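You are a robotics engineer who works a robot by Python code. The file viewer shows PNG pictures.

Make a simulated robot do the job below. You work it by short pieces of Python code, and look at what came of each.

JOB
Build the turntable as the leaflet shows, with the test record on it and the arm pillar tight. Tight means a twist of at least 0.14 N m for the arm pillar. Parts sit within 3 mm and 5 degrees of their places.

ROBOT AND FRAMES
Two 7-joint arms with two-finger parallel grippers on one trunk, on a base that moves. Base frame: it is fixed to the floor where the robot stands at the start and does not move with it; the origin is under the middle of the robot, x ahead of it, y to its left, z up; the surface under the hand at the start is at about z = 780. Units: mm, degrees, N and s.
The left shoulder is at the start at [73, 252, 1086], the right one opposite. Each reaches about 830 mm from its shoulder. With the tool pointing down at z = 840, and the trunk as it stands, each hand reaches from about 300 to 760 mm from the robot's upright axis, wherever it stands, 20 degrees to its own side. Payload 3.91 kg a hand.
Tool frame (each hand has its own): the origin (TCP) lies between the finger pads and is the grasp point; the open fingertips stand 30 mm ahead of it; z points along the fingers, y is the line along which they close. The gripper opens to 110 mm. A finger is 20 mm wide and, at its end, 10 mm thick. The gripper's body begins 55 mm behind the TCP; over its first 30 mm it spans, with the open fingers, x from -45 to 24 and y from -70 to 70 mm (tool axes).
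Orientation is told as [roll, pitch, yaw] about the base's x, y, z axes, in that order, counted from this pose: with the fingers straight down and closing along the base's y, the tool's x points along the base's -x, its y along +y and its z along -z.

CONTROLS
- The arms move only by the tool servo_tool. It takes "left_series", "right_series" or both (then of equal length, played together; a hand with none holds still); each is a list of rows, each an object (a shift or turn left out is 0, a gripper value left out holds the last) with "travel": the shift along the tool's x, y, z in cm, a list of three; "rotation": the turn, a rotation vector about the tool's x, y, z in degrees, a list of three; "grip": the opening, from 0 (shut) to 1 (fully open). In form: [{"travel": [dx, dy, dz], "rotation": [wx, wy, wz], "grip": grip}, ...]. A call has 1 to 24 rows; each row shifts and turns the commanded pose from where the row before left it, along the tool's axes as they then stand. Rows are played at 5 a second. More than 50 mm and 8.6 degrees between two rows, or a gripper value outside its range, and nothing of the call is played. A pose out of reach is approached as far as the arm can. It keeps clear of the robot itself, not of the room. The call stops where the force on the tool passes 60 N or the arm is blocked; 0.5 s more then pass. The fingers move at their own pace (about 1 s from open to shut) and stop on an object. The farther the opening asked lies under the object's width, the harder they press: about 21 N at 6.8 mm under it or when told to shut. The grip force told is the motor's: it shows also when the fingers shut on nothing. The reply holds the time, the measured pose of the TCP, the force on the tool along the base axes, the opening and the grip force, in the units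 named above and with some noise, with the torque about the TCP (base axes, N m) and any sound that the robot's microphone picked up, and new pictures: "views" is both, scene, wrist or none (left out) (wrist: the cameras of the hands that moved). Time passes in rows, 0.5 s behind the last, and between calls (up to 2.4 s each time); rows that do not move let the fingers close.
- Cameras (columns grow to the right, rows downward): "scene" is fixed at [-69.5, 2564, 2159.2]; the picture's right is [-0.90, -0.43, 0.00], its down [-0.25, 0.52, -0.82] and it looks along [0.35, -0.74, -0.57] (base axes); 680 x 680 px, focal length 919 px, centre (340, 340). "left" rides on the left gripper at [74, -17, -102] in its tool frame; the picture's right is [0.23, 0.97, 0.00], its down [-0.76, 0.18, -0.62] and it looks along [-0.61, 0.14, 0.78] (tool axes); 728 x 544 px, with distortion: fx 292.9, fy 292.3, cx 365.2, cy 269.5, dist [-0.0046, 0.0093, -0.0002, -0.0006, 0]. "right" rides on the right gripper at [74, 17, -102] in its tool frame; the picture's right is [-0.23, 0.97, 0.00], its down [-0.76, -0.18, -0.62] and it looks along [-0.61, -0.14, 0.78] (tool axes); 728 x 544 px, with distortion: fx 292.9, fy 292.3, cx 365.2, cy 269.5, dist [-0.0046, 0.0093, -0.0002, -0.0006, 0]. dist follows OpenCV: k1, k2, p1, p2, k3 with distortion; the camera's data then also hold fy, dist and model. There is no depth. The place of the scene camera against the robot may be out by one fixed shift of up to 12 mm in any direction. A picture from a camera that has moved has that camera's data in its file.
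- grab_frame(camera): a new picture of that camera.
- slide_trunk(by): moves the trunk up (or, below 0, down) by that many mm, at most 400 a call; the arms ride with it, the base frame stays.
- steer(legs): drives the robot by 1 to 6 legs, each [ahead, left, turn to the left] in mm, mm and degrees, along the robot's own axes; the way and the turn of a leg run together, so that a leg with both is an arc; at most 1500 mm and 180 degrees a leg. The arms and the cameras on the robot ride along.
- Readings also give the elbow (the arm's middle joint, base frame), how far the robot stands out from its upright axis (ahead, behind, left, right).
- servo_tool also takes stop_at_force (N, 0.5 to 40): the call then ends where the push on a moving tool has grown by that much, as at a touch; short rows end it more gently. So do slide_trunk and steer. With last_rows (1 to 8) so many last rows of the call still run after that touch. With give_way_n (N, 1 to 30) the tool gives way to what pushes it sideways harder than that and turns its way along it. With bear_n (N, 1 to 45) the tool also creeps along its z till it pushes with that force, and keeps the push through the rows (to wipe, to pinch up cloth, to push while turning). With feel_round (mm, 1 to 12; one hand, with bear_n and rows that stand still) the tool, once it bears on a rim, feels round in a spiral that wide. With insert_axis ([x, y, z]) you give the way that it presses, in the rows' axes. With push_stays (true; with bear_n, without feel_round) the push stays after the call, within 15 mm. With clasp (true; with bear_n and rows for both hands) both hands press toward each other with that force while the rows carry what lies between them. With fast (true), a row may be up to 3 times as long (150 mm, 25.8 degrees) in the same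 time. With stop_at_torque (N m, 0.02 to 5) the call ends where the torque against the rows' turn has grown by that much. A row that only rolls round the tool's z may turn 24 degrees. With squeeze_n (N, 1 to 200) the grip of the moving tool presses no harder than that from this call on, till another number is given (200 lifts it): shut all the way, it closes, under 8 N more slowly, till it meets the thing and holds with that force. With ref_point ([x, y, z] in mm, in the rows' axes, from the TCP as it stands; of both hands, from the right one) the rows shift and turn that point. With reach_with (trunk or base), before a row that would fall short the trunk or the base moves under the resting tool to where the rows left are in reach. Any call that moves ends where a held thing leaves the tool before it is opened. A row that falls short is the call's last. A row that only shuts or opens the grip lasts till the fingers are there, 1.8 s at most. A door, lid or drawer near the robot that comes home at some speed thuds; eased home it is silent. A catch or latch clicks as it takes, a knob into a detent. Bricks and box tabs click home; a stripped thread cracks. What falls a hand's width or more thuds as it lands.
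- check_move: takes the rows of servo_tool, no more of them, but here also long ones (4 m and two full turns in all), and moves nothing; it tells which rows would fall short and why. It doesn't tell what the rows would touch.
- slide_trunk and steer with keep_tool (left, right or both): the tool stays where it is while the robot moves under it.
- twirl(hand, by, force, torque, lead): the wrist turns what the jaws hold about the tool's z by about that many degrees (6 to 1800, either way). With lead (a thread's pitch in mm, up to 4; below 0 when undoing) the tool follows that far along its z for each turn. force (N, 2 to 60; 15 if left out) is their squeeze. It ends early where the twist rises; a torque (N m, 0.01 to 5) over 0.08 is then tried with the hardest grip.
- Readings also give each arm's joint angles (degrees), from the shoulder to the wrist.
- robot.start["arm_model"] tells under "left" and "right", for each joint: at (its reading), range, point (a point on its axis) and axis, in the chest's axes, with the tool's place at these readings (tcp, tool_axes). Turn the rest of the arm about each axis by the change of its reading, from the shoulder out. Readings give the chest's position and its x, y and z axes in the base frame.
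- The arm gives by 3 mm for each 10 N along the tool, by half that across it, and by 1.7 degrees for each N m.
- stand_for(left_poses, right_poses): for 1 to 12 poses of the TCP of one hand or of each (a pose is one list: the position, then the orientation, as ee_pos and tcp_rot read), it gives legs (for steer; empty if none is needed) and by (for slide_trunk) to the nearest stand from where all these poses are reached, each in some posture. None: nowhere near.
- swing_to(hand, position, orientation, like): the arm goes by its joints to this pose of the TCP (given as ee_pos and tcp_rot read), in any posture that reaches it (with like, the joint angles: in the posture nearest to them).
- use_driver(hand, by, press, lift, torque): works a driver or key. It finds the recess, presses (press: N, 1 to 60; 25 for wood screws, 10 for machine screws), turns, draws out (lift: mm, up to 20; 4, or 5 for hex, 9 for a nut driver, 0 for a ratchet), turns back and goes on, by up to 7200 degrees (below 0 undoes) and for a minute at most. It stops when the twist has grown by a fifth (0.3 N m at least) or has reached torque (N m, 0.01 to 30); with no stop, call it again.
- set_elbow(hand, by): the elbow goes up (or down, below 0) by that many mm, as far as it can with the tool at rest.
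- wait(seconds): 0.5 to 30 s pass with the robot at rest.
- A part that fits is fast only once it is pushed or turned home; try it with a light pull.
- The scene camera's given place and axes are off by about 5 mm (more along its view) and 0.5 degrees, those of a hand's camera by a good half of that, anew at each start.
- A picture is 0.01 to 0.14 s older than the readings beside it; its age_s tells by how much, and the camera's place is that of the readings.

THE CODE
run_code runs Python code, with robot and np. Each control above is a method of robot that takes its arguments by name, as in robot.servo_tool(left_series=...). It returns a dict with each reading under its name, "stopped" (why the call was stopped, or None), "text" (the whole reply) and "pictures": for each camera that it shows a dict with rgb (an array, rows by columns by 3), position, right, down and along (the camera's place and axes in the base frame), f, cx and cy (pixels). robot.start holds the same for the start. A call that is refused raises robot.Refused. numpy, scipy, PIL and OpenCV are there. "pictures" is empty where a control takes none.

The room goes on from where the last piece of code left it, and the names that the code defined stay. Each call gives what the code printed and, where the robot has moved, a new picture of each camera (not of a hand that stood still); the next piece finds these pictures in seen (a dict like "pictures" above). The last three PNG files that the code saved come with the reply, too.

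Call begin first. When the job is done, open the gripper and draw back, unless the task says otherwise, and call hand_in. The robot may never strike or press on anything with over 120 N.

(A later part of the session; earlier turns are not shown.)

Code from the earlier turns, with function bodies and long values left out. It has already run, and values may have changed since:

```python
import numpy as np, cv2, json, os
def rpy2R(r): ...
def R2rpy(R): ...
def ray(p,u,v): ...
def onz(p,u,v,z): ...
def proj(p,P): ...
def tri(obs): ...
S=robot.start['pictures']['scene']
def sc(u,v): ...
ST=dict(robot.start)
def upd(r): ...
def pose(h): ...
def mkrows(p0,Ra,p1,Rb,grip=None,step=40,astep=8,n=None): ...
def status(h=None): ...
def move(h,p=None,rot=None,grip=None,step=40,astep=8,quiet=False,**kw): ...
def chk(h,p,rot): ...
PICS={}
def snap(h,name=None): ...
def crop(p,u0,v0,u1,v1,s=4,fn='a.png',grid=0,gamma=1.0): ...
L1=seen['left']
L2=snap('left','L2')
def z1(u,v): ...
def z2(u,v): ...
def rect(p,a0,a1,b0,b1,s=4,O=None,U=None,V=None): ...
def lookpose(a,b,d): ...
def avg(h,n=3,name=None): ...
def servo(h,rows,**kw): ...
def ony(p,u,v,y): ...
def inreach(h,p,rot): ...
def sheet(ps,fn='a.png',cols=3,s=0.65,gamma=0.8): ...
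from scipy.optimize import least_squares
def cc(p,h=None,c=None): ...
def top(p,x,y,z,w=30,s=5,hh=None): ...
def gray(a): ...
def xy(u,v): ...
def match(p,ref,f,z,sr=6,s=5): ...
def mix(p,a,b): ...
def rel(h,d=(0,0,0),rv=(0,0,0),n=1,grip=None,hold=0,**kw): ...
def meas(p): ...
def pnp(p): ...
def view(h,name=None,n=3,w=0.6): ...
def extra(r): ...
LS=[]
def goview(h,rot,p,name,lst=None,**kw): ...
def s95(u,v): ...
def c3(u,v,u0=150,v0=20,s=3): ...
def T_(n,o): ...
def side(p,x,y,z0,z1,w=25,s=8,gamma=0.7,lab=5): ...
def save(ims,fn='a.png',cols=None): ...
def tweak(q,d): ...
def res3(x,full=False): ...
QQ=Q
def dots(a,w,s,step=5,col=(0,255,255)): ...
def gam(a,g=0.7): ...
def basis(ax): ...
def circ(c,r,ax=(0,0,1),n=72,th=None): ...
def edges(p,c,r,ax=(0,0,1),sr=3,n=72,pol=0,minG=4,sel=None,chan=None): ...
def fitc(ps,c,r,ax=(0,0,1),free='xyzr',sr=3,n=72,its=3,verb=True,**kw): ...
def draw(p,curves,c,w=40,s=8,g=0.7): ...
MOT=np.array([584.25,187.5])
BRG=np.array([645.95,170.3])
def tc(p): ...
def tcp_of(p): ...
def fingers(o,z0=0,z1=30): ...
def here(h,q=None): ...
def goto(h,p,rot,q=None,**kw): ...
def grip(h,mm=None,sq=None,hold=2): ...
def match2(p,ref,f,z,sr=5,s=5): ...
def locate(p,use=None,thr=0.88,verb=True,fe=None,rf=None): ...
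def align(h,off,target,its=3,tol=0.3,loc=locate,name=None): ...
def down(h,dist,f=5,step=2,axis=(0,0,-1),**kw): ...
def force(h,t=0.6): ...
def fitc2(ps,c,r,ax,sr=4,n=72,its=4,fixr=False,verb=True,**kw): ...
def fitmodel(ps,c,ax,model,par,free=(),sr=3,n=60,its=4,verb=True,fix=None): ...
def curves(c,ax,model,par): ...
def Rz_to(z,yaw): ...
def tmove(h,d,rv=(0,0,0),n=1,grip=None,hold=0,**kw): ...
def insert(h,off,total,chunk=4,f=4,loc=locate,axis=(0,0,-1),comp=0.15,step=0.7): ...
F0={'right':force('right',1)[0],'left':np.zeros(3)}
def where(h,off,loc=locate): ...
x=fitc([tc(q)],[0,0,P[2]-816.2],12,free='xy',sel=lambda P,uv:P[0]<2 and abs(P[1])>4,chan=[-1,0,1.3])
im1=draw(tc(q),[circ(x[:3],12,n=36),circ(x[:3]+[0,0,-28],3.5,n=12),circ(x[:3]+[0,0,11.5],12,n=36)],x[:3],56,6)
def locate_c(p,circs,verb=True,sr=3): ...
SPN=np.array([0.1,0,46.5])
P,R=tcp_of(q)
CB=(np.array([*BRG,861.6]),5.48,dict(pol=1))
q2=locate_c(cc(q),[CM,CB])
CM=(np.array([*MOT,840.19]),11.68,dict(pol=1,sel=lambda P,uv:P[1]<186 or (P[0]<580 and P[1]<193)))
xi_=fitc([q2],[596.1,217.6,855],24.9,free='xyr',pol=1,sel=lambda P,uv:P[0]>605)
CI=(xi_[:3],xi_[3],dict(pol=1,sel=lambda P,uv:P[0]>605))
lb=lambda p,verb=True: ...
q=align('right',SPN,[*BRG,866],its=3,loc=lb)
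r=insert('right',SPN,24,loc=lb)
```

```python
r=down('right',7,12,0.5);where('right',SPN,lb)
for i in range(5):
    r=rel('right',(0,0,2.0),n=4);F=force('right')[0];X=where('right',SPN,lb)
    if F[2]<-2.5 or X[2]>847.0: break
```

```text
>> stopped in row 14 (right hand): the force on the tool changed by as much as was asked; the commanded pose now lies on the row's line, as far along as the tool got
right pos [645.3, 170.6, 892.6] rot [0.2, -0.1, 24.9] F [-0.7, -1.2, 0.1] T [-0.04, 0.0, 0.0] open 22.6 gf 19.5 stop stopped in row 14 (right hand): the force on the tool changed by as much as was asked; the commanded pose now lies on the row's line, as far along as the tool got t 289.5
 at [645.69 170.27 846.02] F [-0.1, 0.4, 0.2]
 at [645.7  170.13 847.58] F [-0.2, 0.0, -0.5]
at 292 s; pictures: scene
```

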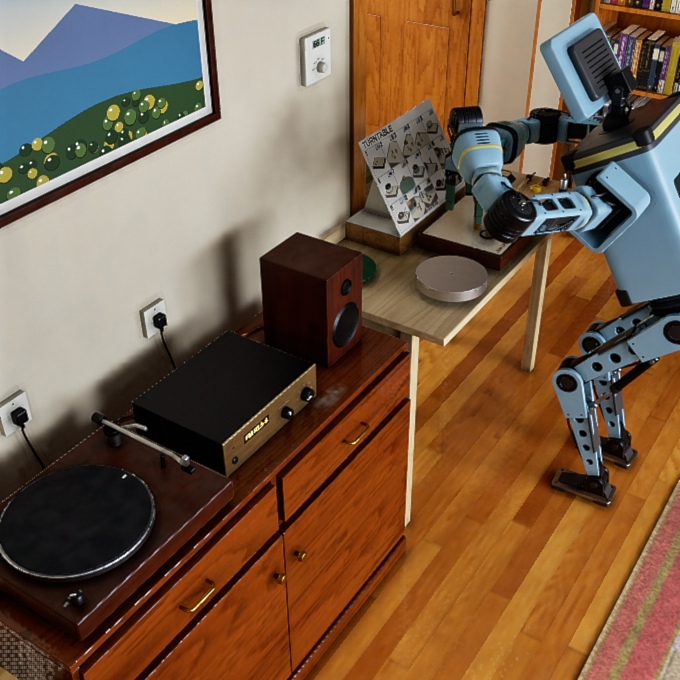

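```python
rel('right',(0,0,-1.8),n=3);grip('right',36)
rel('right',(0,0,50),n=5);q=lb(view('right','sp4'))
im1=draw(q,[circ([*BRG,871.7],11.5),circ([*BRG,899.7],2,n=12)],[*BRG,875],50,5)
rel('right',(0,0,40),n=2);move('right',[560,-80,1000],[0,0,-7])
PV=[cc(LS[0]),cc(PICS['plat1'],'left'),QQ[8],QQ[9],QQ[16],QQ[4]]
qL=view('left','pl2');PV.append(qL)
h_=fitc(PV,[*onz(qL,351,133,833)],3.9,pol=1,sr=4)
t_=fitc(PV[:2]+PV[-1:],[*h_[:2],h_[2]],100,sr=6,its=5,sel=lambda P,uv:P[0]>620)
cv=[circ(t_[:3],t_[3],n=120),circ([*t_[:2],t_[2]-30],t_[3],n=120)]
ls1=cc(PICS['ls1'])
save([im1,draw(ls1,cv,[*t_[:2],820],130,4)])
save([side(ls1,t_[0]-99,t_[1]+10,770,850,30,8),side(ls1,t_[0],t_[1],770,850,125,4,lab=10)],'b.png')
```

```text
right pos [645.8, 170.9, 893.6] rot [0.2, -0.1, 24.9] F [-0.1, 0.3, -0.6] T [0.01, -0.01, 0.01] open 35.8 gf 0.1 stop None t 293.7
locate_c [33, 23] [ 0.17 -0.33  0.84  0.01  0.01 -0.18] med px 0.08
right pos [560.2, -81.7, 1001.7] rot [-0.2, 0.0, -7.2] F [0.8, 0.1, -0.7] T [0.03, 0.02, 0.01] open 35.8 gf 0.2 stop None t 298.4
circle [626.98 437.24 829.92   3.11] n 474 med 0.28
circle [628.13 438.2  830.92  99.07] n 111 med 0.22
at 299 s; pictures: scene, right, a.png, b.png
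```

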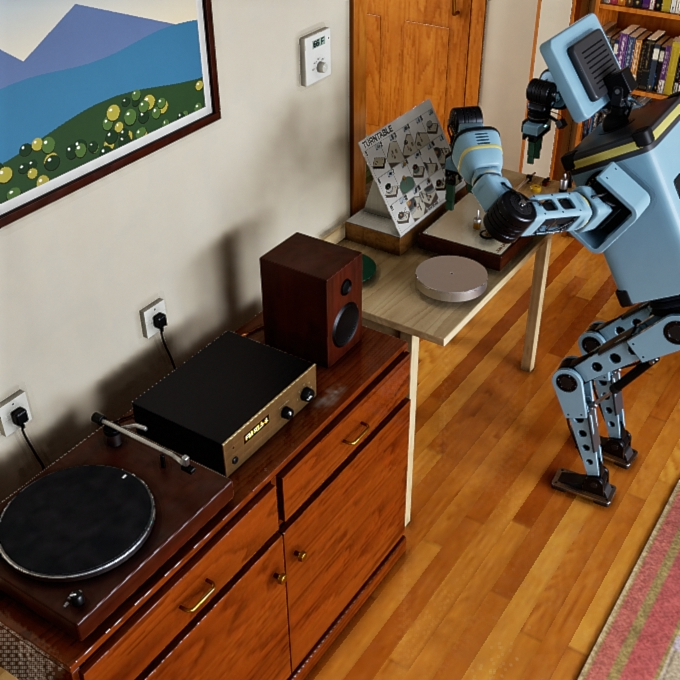

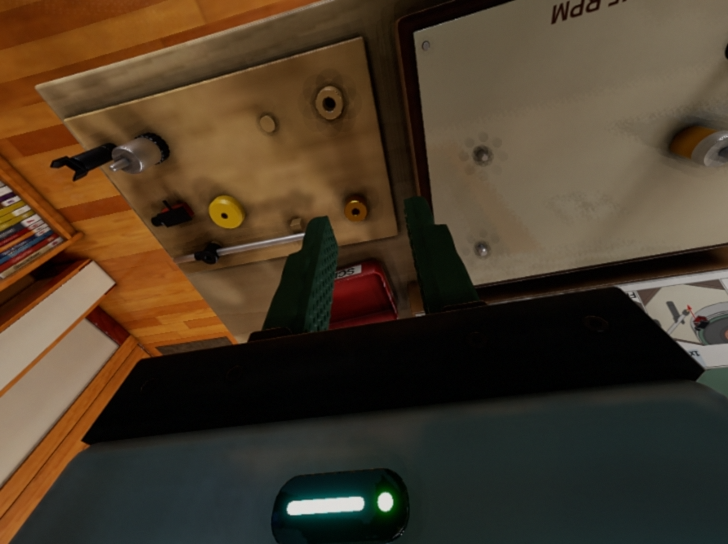

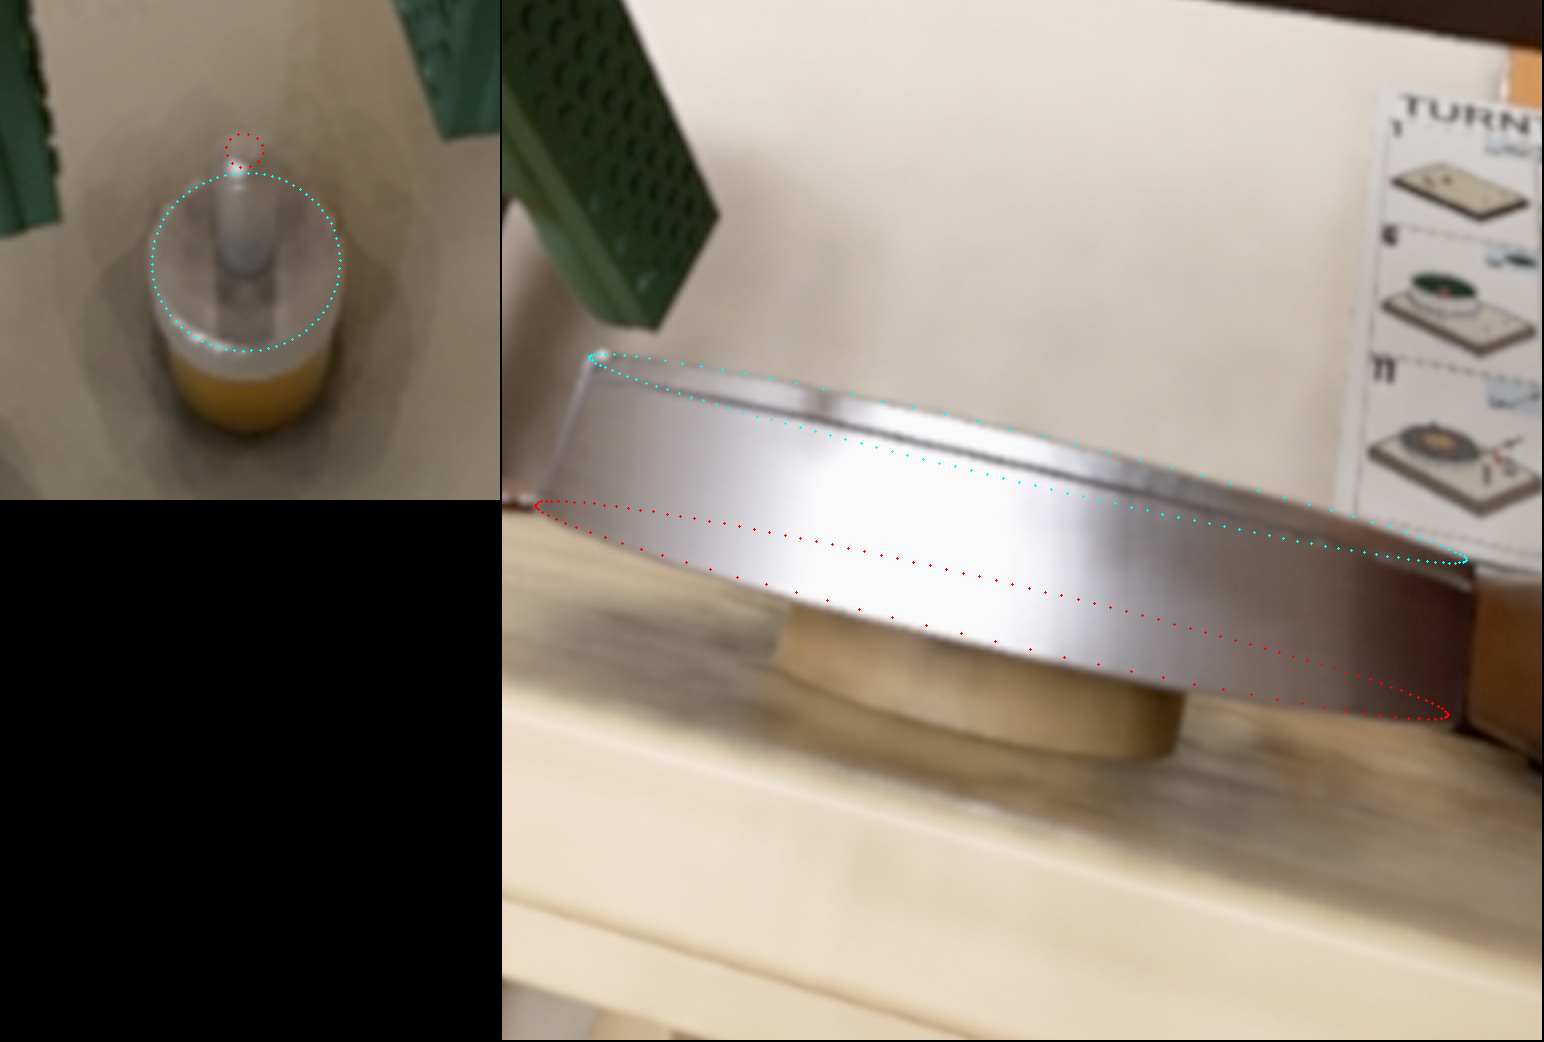

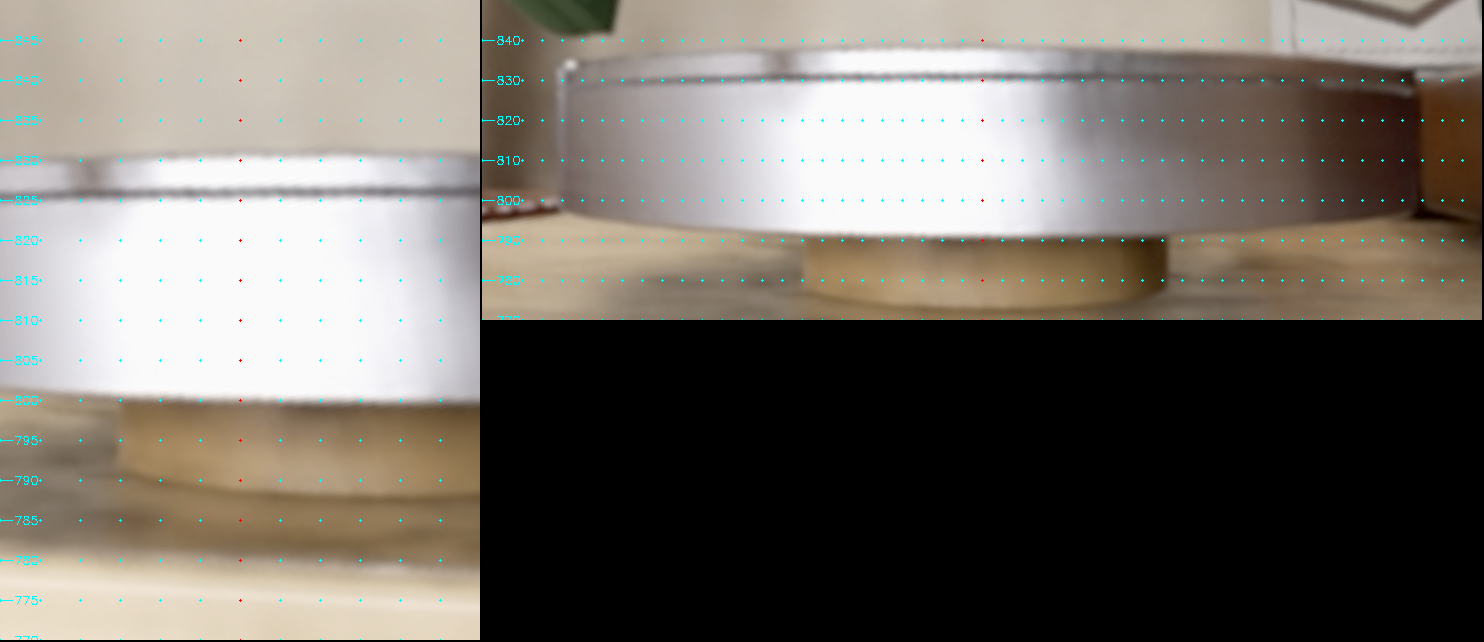

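```python
PC=np.array([627.5,437.5]);ey=np.array([np.sin(np.radians(7)),np.cos(np.radians(7))]);ex=np.array([np.cos(np.radians(7)),-np.sin(np.radians(7))])
def cl_poses(c,z,yr,yl,d=108): return [*(c-ey*d),z,0,0,yr],[*(c+ey*d),z,0,0,yl]
for yr,yl in((83,-97),(-7,-7),(-97,83)):
    for nm,cs in(('pick',[(PC,833),(PC,940)]),('place',[(BRG,879),(BRG,940)]),('all',[(PC,833),(PC,940),(BRG,879),(BRG,940)])):
        Rp,Lp=zip(*[cl_poses(c,z,yr,yl) for c,z in cs])
        r=robot.stand_for(left_poses=[list(map(float,a)) for a in Lp],right_poses=[list(map(float,a)) for a in Rp]);print(yr,nm,r['text'].replace('\n',' '))
print(ST['robot x, y, heading'],ST['trunk travel left (down, up)'])
```

```text
83 pick legs: [[0.0, 150.0, 0.0]] by: 0.0
83 place legs: [] by: 0.0
83 all legs: [[0.0, 150.0, 0.0]] by: 0.0
-7 pick legs: [[0.0, 150.0, 0.0]] by: 0.0
-7 place legs: [] by: 0.0
-7 all legs: [[0.0, 150.0, 0.0]] by: 0.0
-97 pick legs: [[0.0, 150.0, 0.0]] by: 0.0
-97 place legs: [] by: 0.0
-97 all legs: [[0.0, 150.0, 0.0]] by: 0.0
[173.6, 120.8, -6.7] [-349.0, 165.0]
at 299 s; pictures: scene
```

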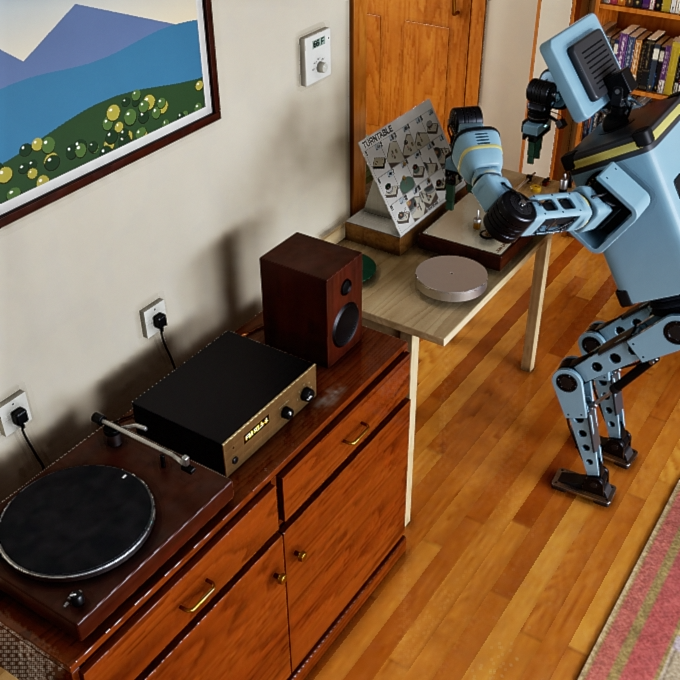

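```python
l0=cc(LS[0]);l2=cc(PICS['ls2']);Lp1=cc(PICS['plat1'],'left');L2c=cc(L2,'left');L1c=cc(L1,'left')
print('spk top far-left',tri([(S,323,283),(l0,682,405),(ls1,639,379)]))
print('spk bottom right',tri([(l0,598,218),(Lp1,655,215),(ls1,641,208)]))
print('spk top right',tri([(S,361,251),(L1c,605,328)]))
X,e=tri([(l0,395,229.5),(Lp1,390,255.5),(L2c,592.5,161.5),(L1c,498,203),(qL,367,306),(QQ[16],584,319)]);print('mat',X,e)
mt=fitc([Lp1,L2c,L1c,l0],X,96,sr=5,its=5,chan=[1,0,0],pol=1)
save([draw(p,[circ(mt[:3],mt[3])],mt[:3],100,3) for p in (Lp1,L2c,l0,l2)],'a.png',2)
```

```text
spk top far-left (array([ 764.27,  915.6 , 1034.29]), [0.55, 2.31, 2.4])
spk bottom right (array([752.96, 774.08, 782.38]), [1.39, 1.53, 1.07])
spk top right (array([ 810.1 ,  642.12, 1026.43]), [52.67, 52.67])
mat [939.88 490.53 798.98] [0.63, 1.58, 3.94, 4.53, 1.05, 2.15]
circle [945.45 490.3  798.52  96.87] n 210 med 0.34
at 299 s; pictures: a.png
```

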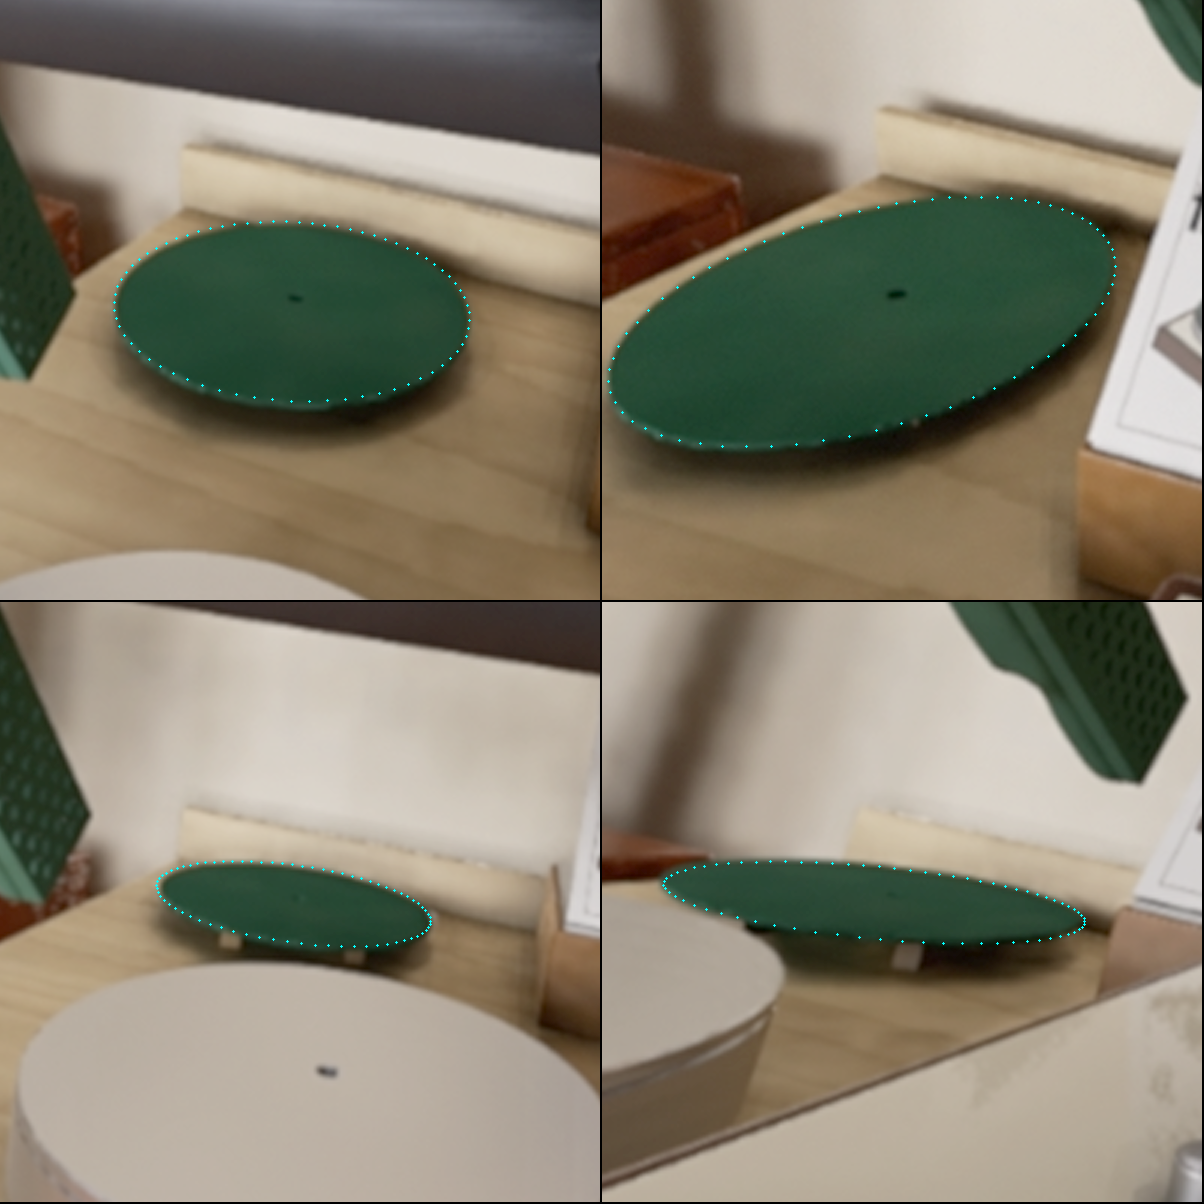

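```python
move('left',[590,330,1060],[0,0,-7]);move('right',[560,-20,1020],[0,0,-7])
r=upd(robot.steer(legs=[[0,230,0]]));extra(r);print(r['robot x, y, heading']);status()
Rp,Lp=cl_poses(PC,960,83,-97,d=125)
print(inreach('left',Lp[:3],Lp[3:]),inreach('right',Rp[:3],Rp[3:]))
print(ST['right_joint angles'],ST['left_joint angles'])
```

```text
left pos [588.2, 328.8, 1060.7] rot [0.1, 0.1, -6.9] F [-0.2, -0.7, -0.1] T [0.0, -0.03, -0.04] open 109.7 gf 0.0 stop None t 300.2
right pos [557.8, -19.7, 1017.8] rot [0.1, 0.2, -7.1] F [-1.0, -0.1, 0.0] T [0.0, 0.0, 0.0] open 35.8 gf 0.0 stop None t 301.1
[199.7, 354.2, -6.7]
left pos [616.1, 554.7, 1060.8] rot [0.0, 0.1, -7.0] F [-0.1, -0.1, -0.1] T [0.01, 0.02, -0.01] open 109.7 gf 0.1 stop None t 303.8
right pos [585.0, 206.6, 1018.7] rot [0.2, -0.1, -7.0] F [0.6, -0.8, 0.5] T [0.0, 0.0, 0.01] open 35.8 gf 0.0 stop None t 303.8
NOT [np.float64(612.2663320743566), np.float64(313.43173104483475), 960] right hand would fall short: row 8 (row 8: joint 7 at its end (1 is at the shoulder); short by 4.0 mm and 3.0 degrees; another posture of the arm reaches the last pose; with reach_with the robot looks for a place from which the rows are in reach)
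True False
[130.4, 30.8, -78.4, 118.4, -74.6, 100.1, -89.9] [148.3, 58.6, -90.4, 123.7, 115.2, -101.0, 67.3]
at 304 s; pictures: scene, right, left
```

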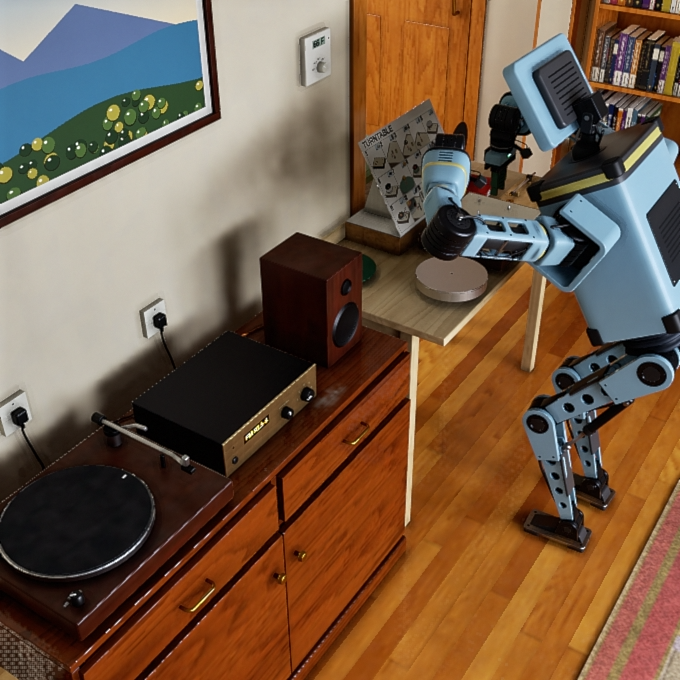

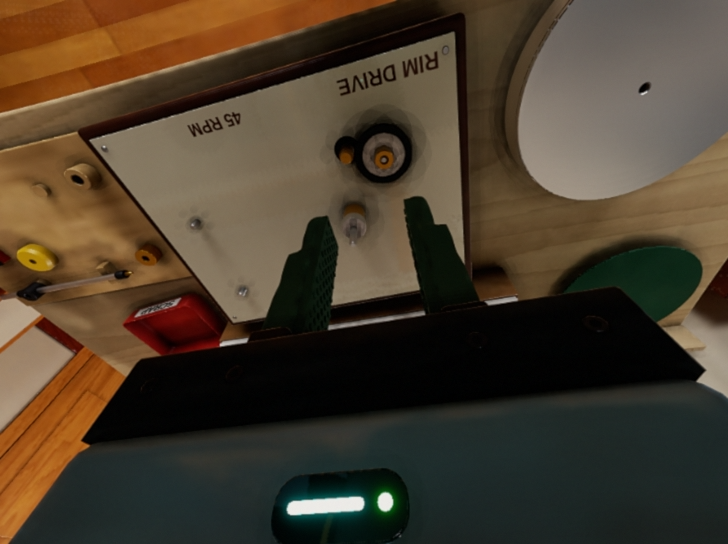

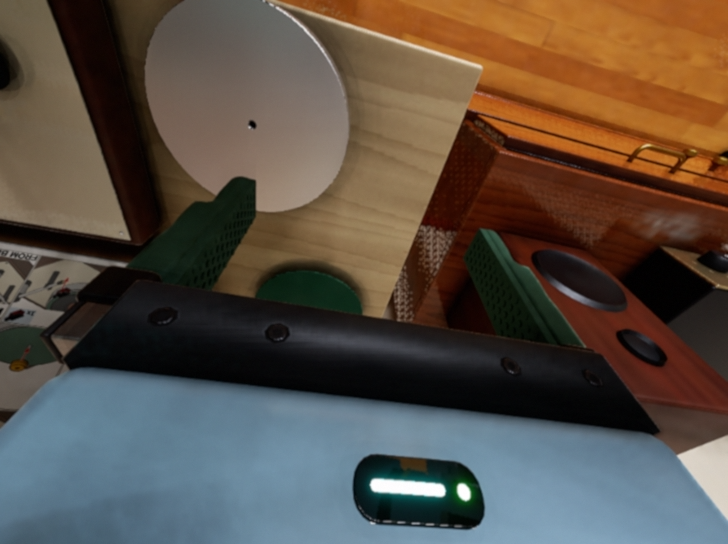

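```python
def pathrows(h,wps,start=None,n=4):
    p0,Ra=start or pose(h);rows=[]
    for w in wps:
        p1=np.array(w[:3],float);Rb=rpy2R(w[3:]);rows+=mkrows(p0,Ra,p1,Rb,n=n);p0,Ra=p1,Rb
    return rows
for yr,yl in((-97,-97),(-97,83)):
    W=[cl_poses(c,z,yr,yl,d) for c,z,d in((PC,960,125),(PC,833,108),(PC,945,108),((PC+BRG)/2,945,108),(BRG,945,108),(BRG,879,108))]
    r=robot.check_move(right_series=pathrows('right',[w[0] for w in W]),left_series=pathrows('left',[w[1] for w in W]));print(yr,yl,r['text'])
```

```text
-97 -97 every row is in reach
-97 83 every row is in reach
at 304 s; pictures: scene
```

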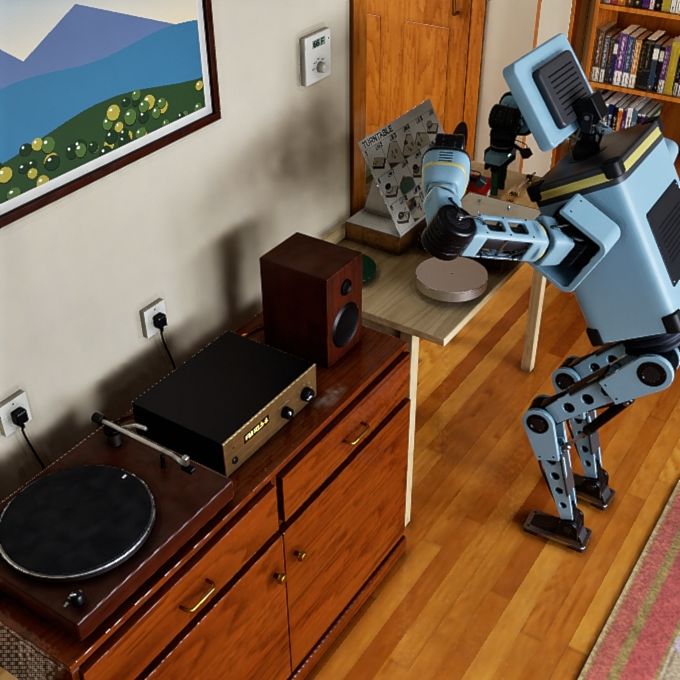

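```python
def both(pr,pl,grip=None,step=30,astep=8,est=True,**kw):
    S0={h:(here(h) if est else pose(h)) for h in('right','left')};tg={'right':pr,'left':pl};n=1
    for h in S0:
        n=max(n,len(mkrows(*S0[h],np.array(tg[h][:3],float),rpy2R(tg[h][3:]),None,step,astep)))
    rows={h:mkrows(*S0[h],np.array(tg[h][:3],float),rpy2R(tg[h][3:]),grip,n=n) for h in S0}
    for i in range(0,n,24):
        r=upd(robot.servo_tool(right_series=rows['right'][i:i+24],left_series=rows['left'][i:i+24],**kw));extra(r)
        if r['stopped']:break
    status();return r
Rp,Lp=cl_poses(PC,960,-97,-97,d=125)
both(Rp,Lp,grip=40/110)
Rp,Lp=cl_poses(PC,885,-97,-97,d=116);both(Rp,Lp)
print(ST['right_joint angles'],ST['left_joint angles'])
qr=view('right','cl_r0');ql=view('left','cl_l0')
def rimsel(q,h):
    t=tc(q)
    f=proj(t,fingers(q['open']));u0,u1=f[:,0].min()-45,f[:,0].max()+45
    return lambda P,uv: uv[1]<280 and not(u0<uv[0]<u1 and uv[1]>f[:,1].min()-8)
x1=fitc([qr],[*PC,831],100,free='xy',n=180,sel=rimsel(qr,'right'));x2=fitc([ql],[*PC,831],100,free='xy',n=180,sel=rimsel(ql,'left'))
save([draw(qr,[circ(x1[:3],100,n=180)],(365,150),180,2),draw(ql,[circ(x2[:3],100,n=180)],(365,150),180,2)])
```

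```text
left pos [643.0, 562.0, 961.0] rot [0.0, 0.1, -96.9] F [0.2, -0.1, 0.1] T [-0.03, 0.0, -0.02] open 40.5 gf 0.0 stop None t 308.2
right pos [612.0, 314.1, 961.5] rot [0.3, 0.0, -96.9] F [0.0, 0.1, 0.2] T [0.0, 0.0, -0.01] open 39.9 gf 0.0 stop None t 308.2
left pos [641.7, 549.8, 883.0] rot [0.2, 0.0, -97.0] F [-0.2, 0.0, 0.2] T [-0.03, 0.0, 0.01] open 40.5 gf 0.2 stop None t 310.3
right pos [614.1, 321.6, 882.1] rot [-0.1, 0.1, -97.1] F [-0.5, 0.5, -0.1] T [-0.03, 0.0, 0.03] open 39.9 gf 0.0 stop None t 310.3
[126.2, 10.7, -97.0, 105.1, -86.3, 82.7, 4.1] [124.9, 59.6, -96.5, 127.1, 89.6, -86.3, -22.8]
circle [627.72 438.86 831.   100.  ] n 62 med 0.34
circle [627.13 437.23 831.   100.  ] n 18 med 0.17
at 311 s; pictures: scene, right, left, a.png
```

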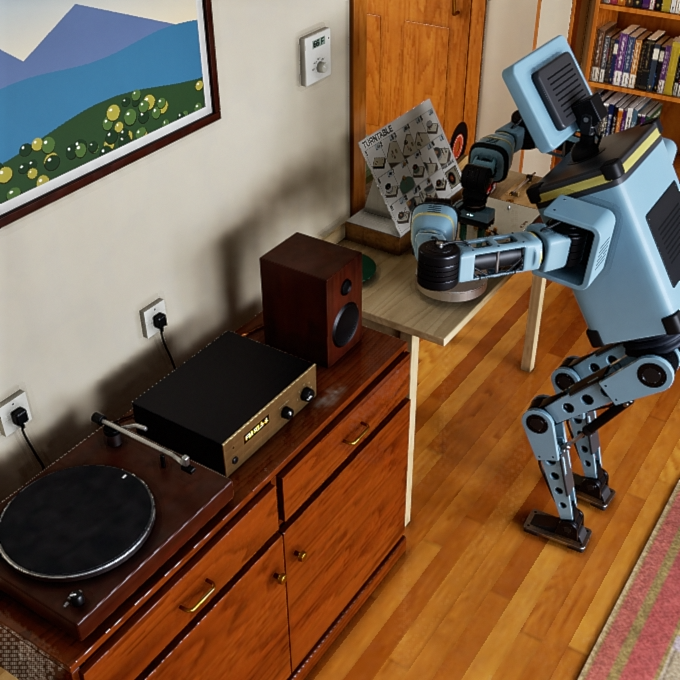

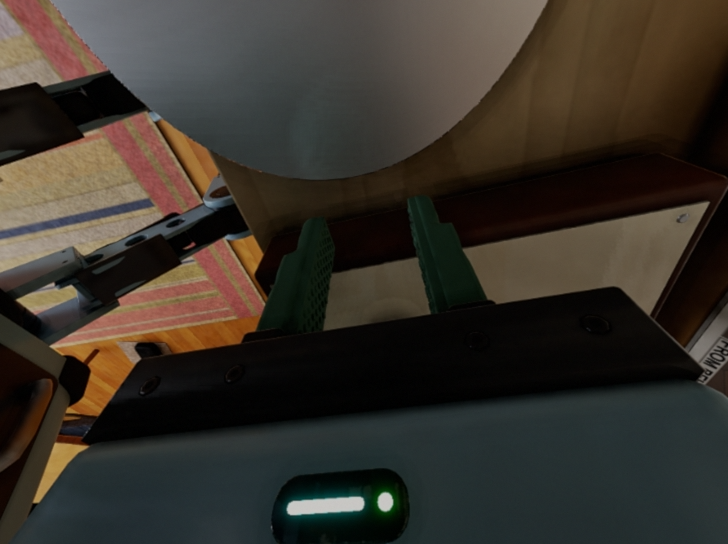

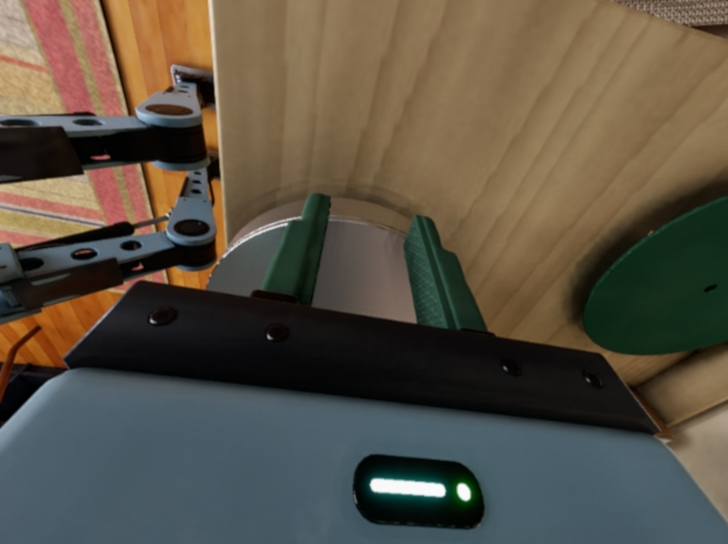

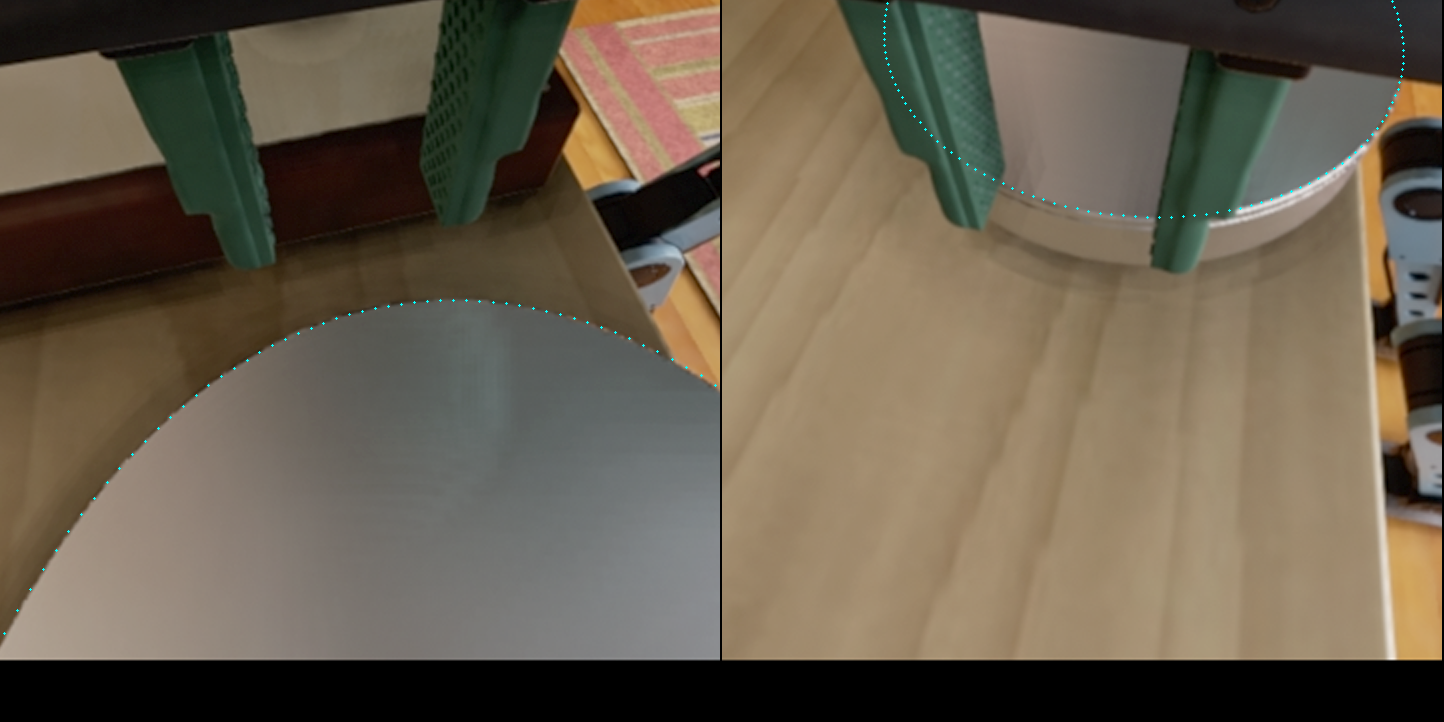

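```python
PC=np.array([627.5,437.8])
Rp,Lp=cl_poses(PC,834,-97,-97,d=115);both(Rp,Lp,step=8,stop_at_force=5)
Rp,Lp=cl_poses(PC,833.5,-97,-97,d=110.5);both(Rp,Lp,step=1,stop_at_force=3)
qr=view('right','cl_r1');ql=view('left','cl_l1')
x1=fitc([qr],[*PC,831],100,free='xy',n=180,sel=rimsel(qr,'right'))
for h,q in(('right',qr),('left',ql)):
    P,R=tcp_of(q);print(h,P,'centre in tool',R.T@(np.r_[PC,831]-P))
P,R=tcp_of(qr);print(R.T@(x1[:3]-P))
Fr0,Fl0=None,None
r=upd(robot.wait(seconds=1.5));Fr0=np.array(r['right_ft_force']);Fl0=np.array(r['left_ft_force']);print(r['text'])
```

```text
left pos [642.1, 552.1, 834.5] rot [0.3, 0.0, -97.0] F [0.1, -0.9, 0.5] T [0.01, -0.05, 0.0] open 40.5 gf 0.1 stop None t 314.8
right pos [611.8, 324.6, 835.1] rot [0.0, -0.3, -97.1] F [-0.5, -0.1, 0.5] T [-0.01, -0.02, -0.04] open 39.9 gf 0.0 stop None t 314.8
left pos [641.4, 548.3, 833.2] rot [-0.4, 0.1, -97.0] F [0.2, -0.4, -0.7] T [0.02, 0.04, 0.0] open 40.5 gf 0.2 stop None t 317.5
right pos [613.8, 328.0, 834.1] rot [0.0, -0.2, -97.1] F [0.7, -0.2, -0.7] T [0.0, 0.03, 0.0] open 39.9 gf 0.0 stop None t 317.5
circle [628.45 438.98 831.   100.  ] n 41 med 0.43
right [614.91 327.34 833.6 ] centre in tool [111.18  -1.14   2.06]
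left [641.69 548.97 833.37] centre in tool [-112.07   -0.43    2.18]
[112.46  -0.33   2.05]
clock: 320.2
left_ee_pos: [641.5, 548.6, 833.1]
left_tcp_rot: [-0.4, 0.1, -97.0]
left_ft_force: [-0.1, 0.0, 0.3]
left_mean force: [-0.05, -0.05, -0.11]
left_ft_torque: [0.01, 0.01, -0.03]
left_opening: 40.5
left_gripper_force: 0.1
left_joint angles: [118.7, 58.4, -98.9, 125.5, 82.9, -82.1, -22.5]
left_elbow: [536.7, 835.1, 1067.0]
right_ee_pos: [613.8, 328.1, 834.2]
right_tcp_rot: [0.0, -0.3, -97.1]
right_ft_force: [0.1, 0.8, 0.2]
right_mean force: [0.11, 0.01, 0.03]
right_ft_torque: [0.01, 0.0, 0.05]
right_opening: 39.9
right_gripper_force: 0.0
right_joint angles: [121.5, 9.0, -100.9, 103.4, -91.9, 79.6, 4.8]
right_elbow: [573.7, 31.0, 1081.2]
trunk travel left (down, up): [-347.0, 167.0]
robot x, y, heading: [199.7, 354.4, -6.7]
stands out: [479.0, 307.0, 586.0, 334.0]
chest position: [256.2, 342.2, 1093.4]
chest axes: [[0.8518, -0.1012, -0.514], [0.118, 0.993, 0.0], [0.5105, -0.0607, 0.8578]]
at 320 s; pictures: scene, right, left
```

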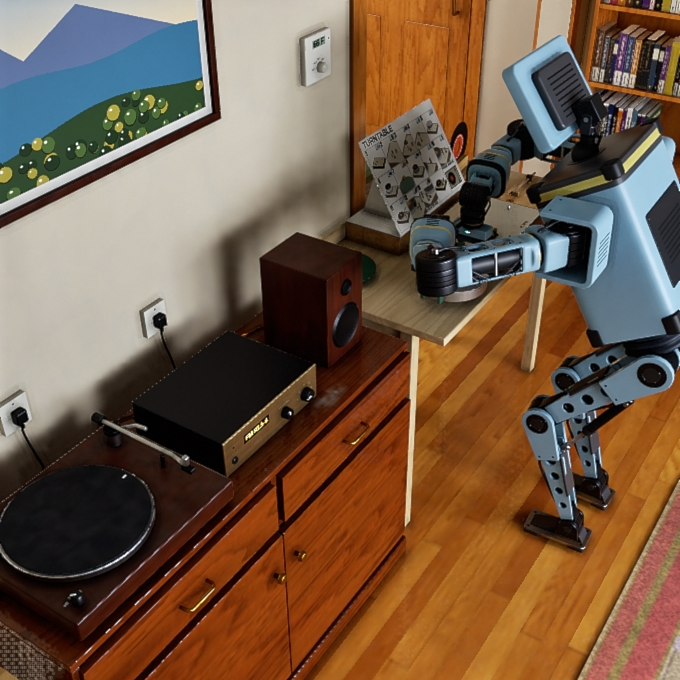

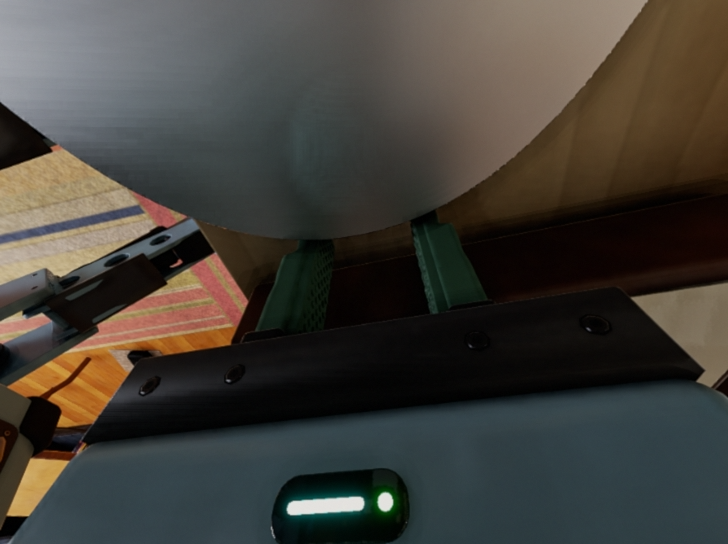

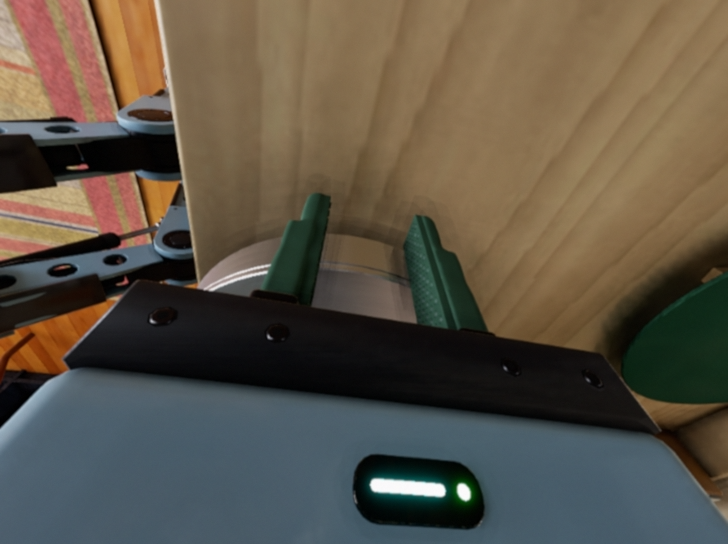

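```python
def rel2(d,n=1,hold=0,dl=None,**kw):
    rows={}
    for h,dd in(('right',d),('left',d if dl is None else dl)):
        p0,Ra=pose(h);rows[h]=mkrows(p0,Ra,p0+np.array(dd,float),Ra,n=n)+[{}]*hold
    r=upd(robot.servo_tool(right_series=rows['right'],left_series=rows['left'],**kw));extra(r);return r
EY=np.r_[ey,0];EX=np.r_[ex,0]
rel2(EY*3,n=3,dl=-EY*3,stop_at_force=4);status()
r=rel2((0,0,0),n=1,hold=11,bear_n=20,clasp=True,ref_point=[108,0,0]);print(r['text'])
```

```text
left pos [641.3, 545.0, 833.5] rot [-0.4, 0.1, -97.0] F [0.2, 1.3, 0.4] T [0.0, 0.01, 0.01] open 40.5 gf 0.0 stop None t 321.3
right pos [615.7, 331.3, 833.4] rot [0.0, -0.3, -97.0] F [0.1, -0.7, 0.2] T [0.01, 0.0, 0.01] open 40.0 gf 0.5 stop None t 321.3
clock: 323.9
left_ee_pos: [641.3, 544.6, 833.5]
left_tcp_rot: [-0.3, 0.8, -97.1]
left_ft_force: [3.5, 19.7, 3.6]
left_mean force: [3.09, 18.81, 3.05]
left_ft_torque: [0.12, 0.05, -0.17]
left_opening: 40.5
left_gripper_force: 0.2
left_joint angles: [118.5, 57.2, -98.7, 125.4, 82.7, -82.9, -21.4]
left_elbow: [537.5, 827.1, 1068.7]
right_ee_pos: [614.4, 332.2, 833.1]
right_tcp_rot: [0.1, -0.8, -96.5]
right_ft_force: [-5.0, -20.1, 3.1]
right_mean force: [-3.28, -19.46, 2.89]
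right_ft_torque: [-0.09, 0.07, 0.38]
right_opening: 40.5
right_gripper_force: 1.2
right_joint angles: [121.5, 8.0, -100.8, 102.4, -91.7, 80.2, 4.2]
right_elbow: [571.0, 33.8, 1081.1]
left joints allow a turn about the tool's z of: [150.0, -190.0]
right joints allow a turn about the tool's z of: [170.0, -170.0]
trunk travel left (down, up): [-347.0, 167.0]
robot x, y, heading: [199.7, 354.4, -6.7]
stands out: [479.0, 307.0, 582.0, 328.0]
chest position: [255.9, 341.9, 1093.4]
chest axes: [[0.8519, -0.1012, -0.5138], [0.118, 0.993, 0.0002], [0.5101, -0.0608, 0.8579]]
at 324 s; pictures: scene, right, left
```

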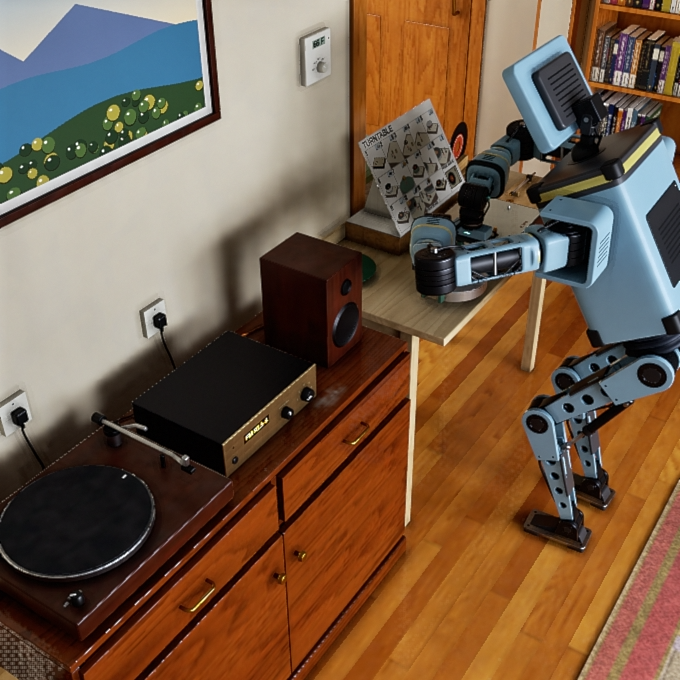

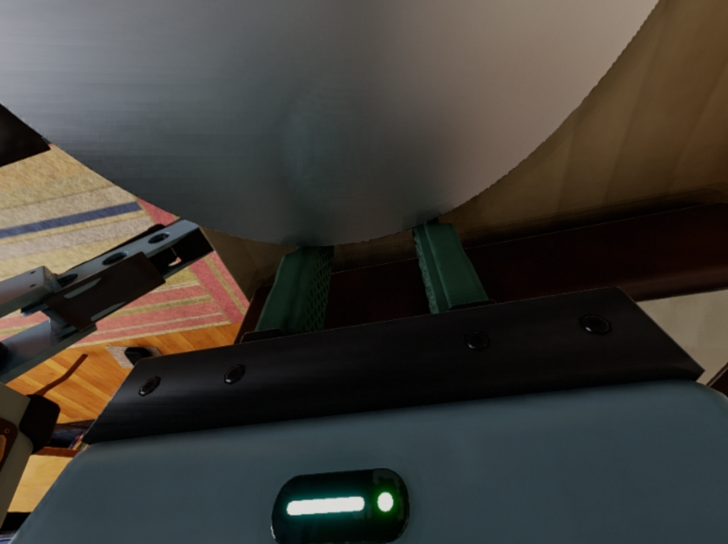

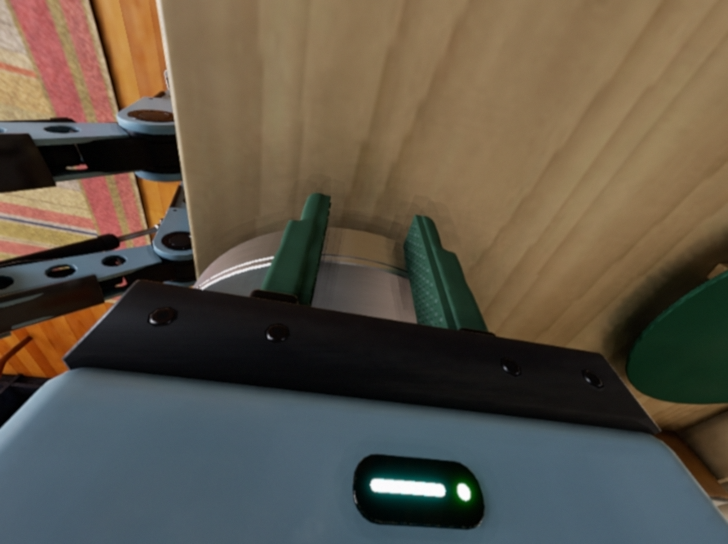

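```python
def clasp_rows(rr,rl,N=20,**kw):
    r=upd(robot.servo_tool(right_series=rr,left_series=rl,bear_n=N,clasp=True,**kw));extra(r);status();return r
for i in range(4):
    tr,tl=ST['right_ft_torque'][2],ST['left_ft_torque'][2]
    if abs(tr)<0.1 and abs(tl)<0.1:break
    ar,al=np.clip(tr*3,-1,1),np.clip(tl*2,-1,1)
    clasp_rows([{'rotation':[0,0,float(-ar/2)]}]*2+[{}]*3,[{'rotation':[0,0,float(-al/2)]}]*2+[{}]*3)
```

```text
left pos [641.5, 544.5, 833.5] rot [-0.6, 0.8, -97.0] F [1.2, 21.6, 4.1] T [0.09, 0.02, -0.01] open 40.5 gf 0.1 stop None t 325.1
right pos [614.6, 332.2, 833.0] rot [0.2, -0.6, -96.2] F [-2.2, -19.8, 3.0] T [-0.12, -0.02, -0.09] open 40.4 gf 1.1 stop None t 325.1
at 325 s; pictures: scene
```

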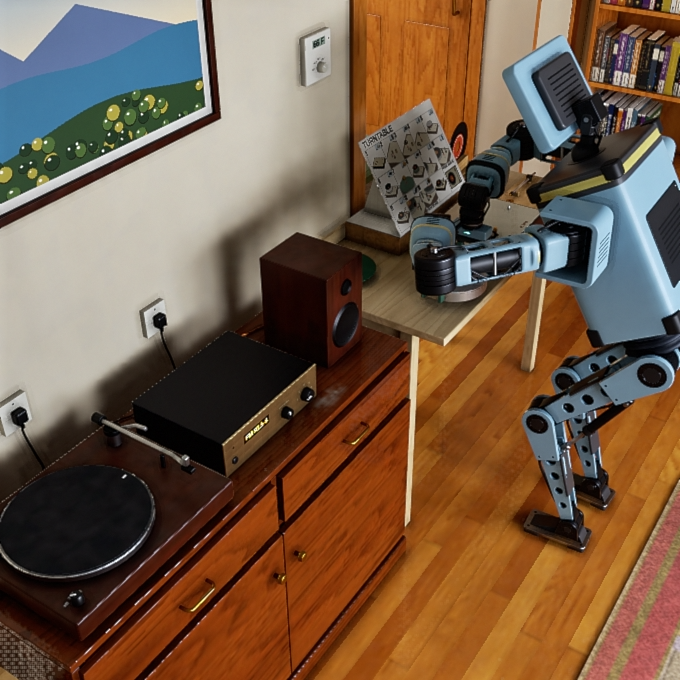

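```python
def carry(d,n=1,hold=2,N=22,**kw):
    r=rel2(d,n=n,hold=hold,bear_n=N,clasp=True,**kw);status();return r
qr0=view('right','cl_r2');t=tc(qr0);xa=fitc([t],[107.5,0,2.2],99.5,free='xy',n=180,sel=rimsel(qr0,'right'))
r=carry((0,0,7),n=7,hold=4);print(r.get('left_mean force'),r.get('right_mean force'))
qr=view('right','cl_r3');t=tc(qr);xa=fitc([t],[107.5,0,2.2],99.5,free='xy',n=180,sel=rimsel(qr,'right'))
upd(robot.wait(seconds=3));status()
qr=view('right','cl_r3');t=tc(qr);xa=fitc([t],[107.5,0,2.2],99.5,free='xy',n=180,sel=rimsel(qr,'right'))
```

```text
circle [108.4    0.69   2.2   99.5 ] n 44 med 0.15
left pos [641.6, 544.8, 837.5] rot [-0.7, 1.0, -96.9] F [2.7, 22.6, -2.7] T [0.17, -0.02, 0.09] open 40.5 gf 0.1 stop None t 328.1
right pos [615.3, 332.0, 837.6] rot [0.0, -0.9, -96.2] F [-3.4, -22.2, -3.7] T [-0.19, 0.04, -0.05] open 40.4 gf 0.3 stop None t 328.1
[2.92, 21.75, -3.15] [-3.1, -21.91, -3.23]
circle [108.1    0.58   2.2   99.5 ] n 43 med 0.36
left pos [641.5, 544.9, 837.4] rot [-0.7, 1.0, -96.9] F [2.3, 21.3, -2.5] T [0.16, 0.0, 0.06] open 40.5 gf 0.3 stop None t 331.7
right pos [615.3, 332.0, 837.6] rot [-0.1, -0.9, -96.2] F [-2.3, -22.3, -3.3] T [-0.2, -0.01, -0.02] open 40.4 gf 0.7 stop None t 331.7
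circle [108.1    0.58   2.2   99.5 ] n 43 med 0.35
at 332 s; pictures: scene, right, left
```

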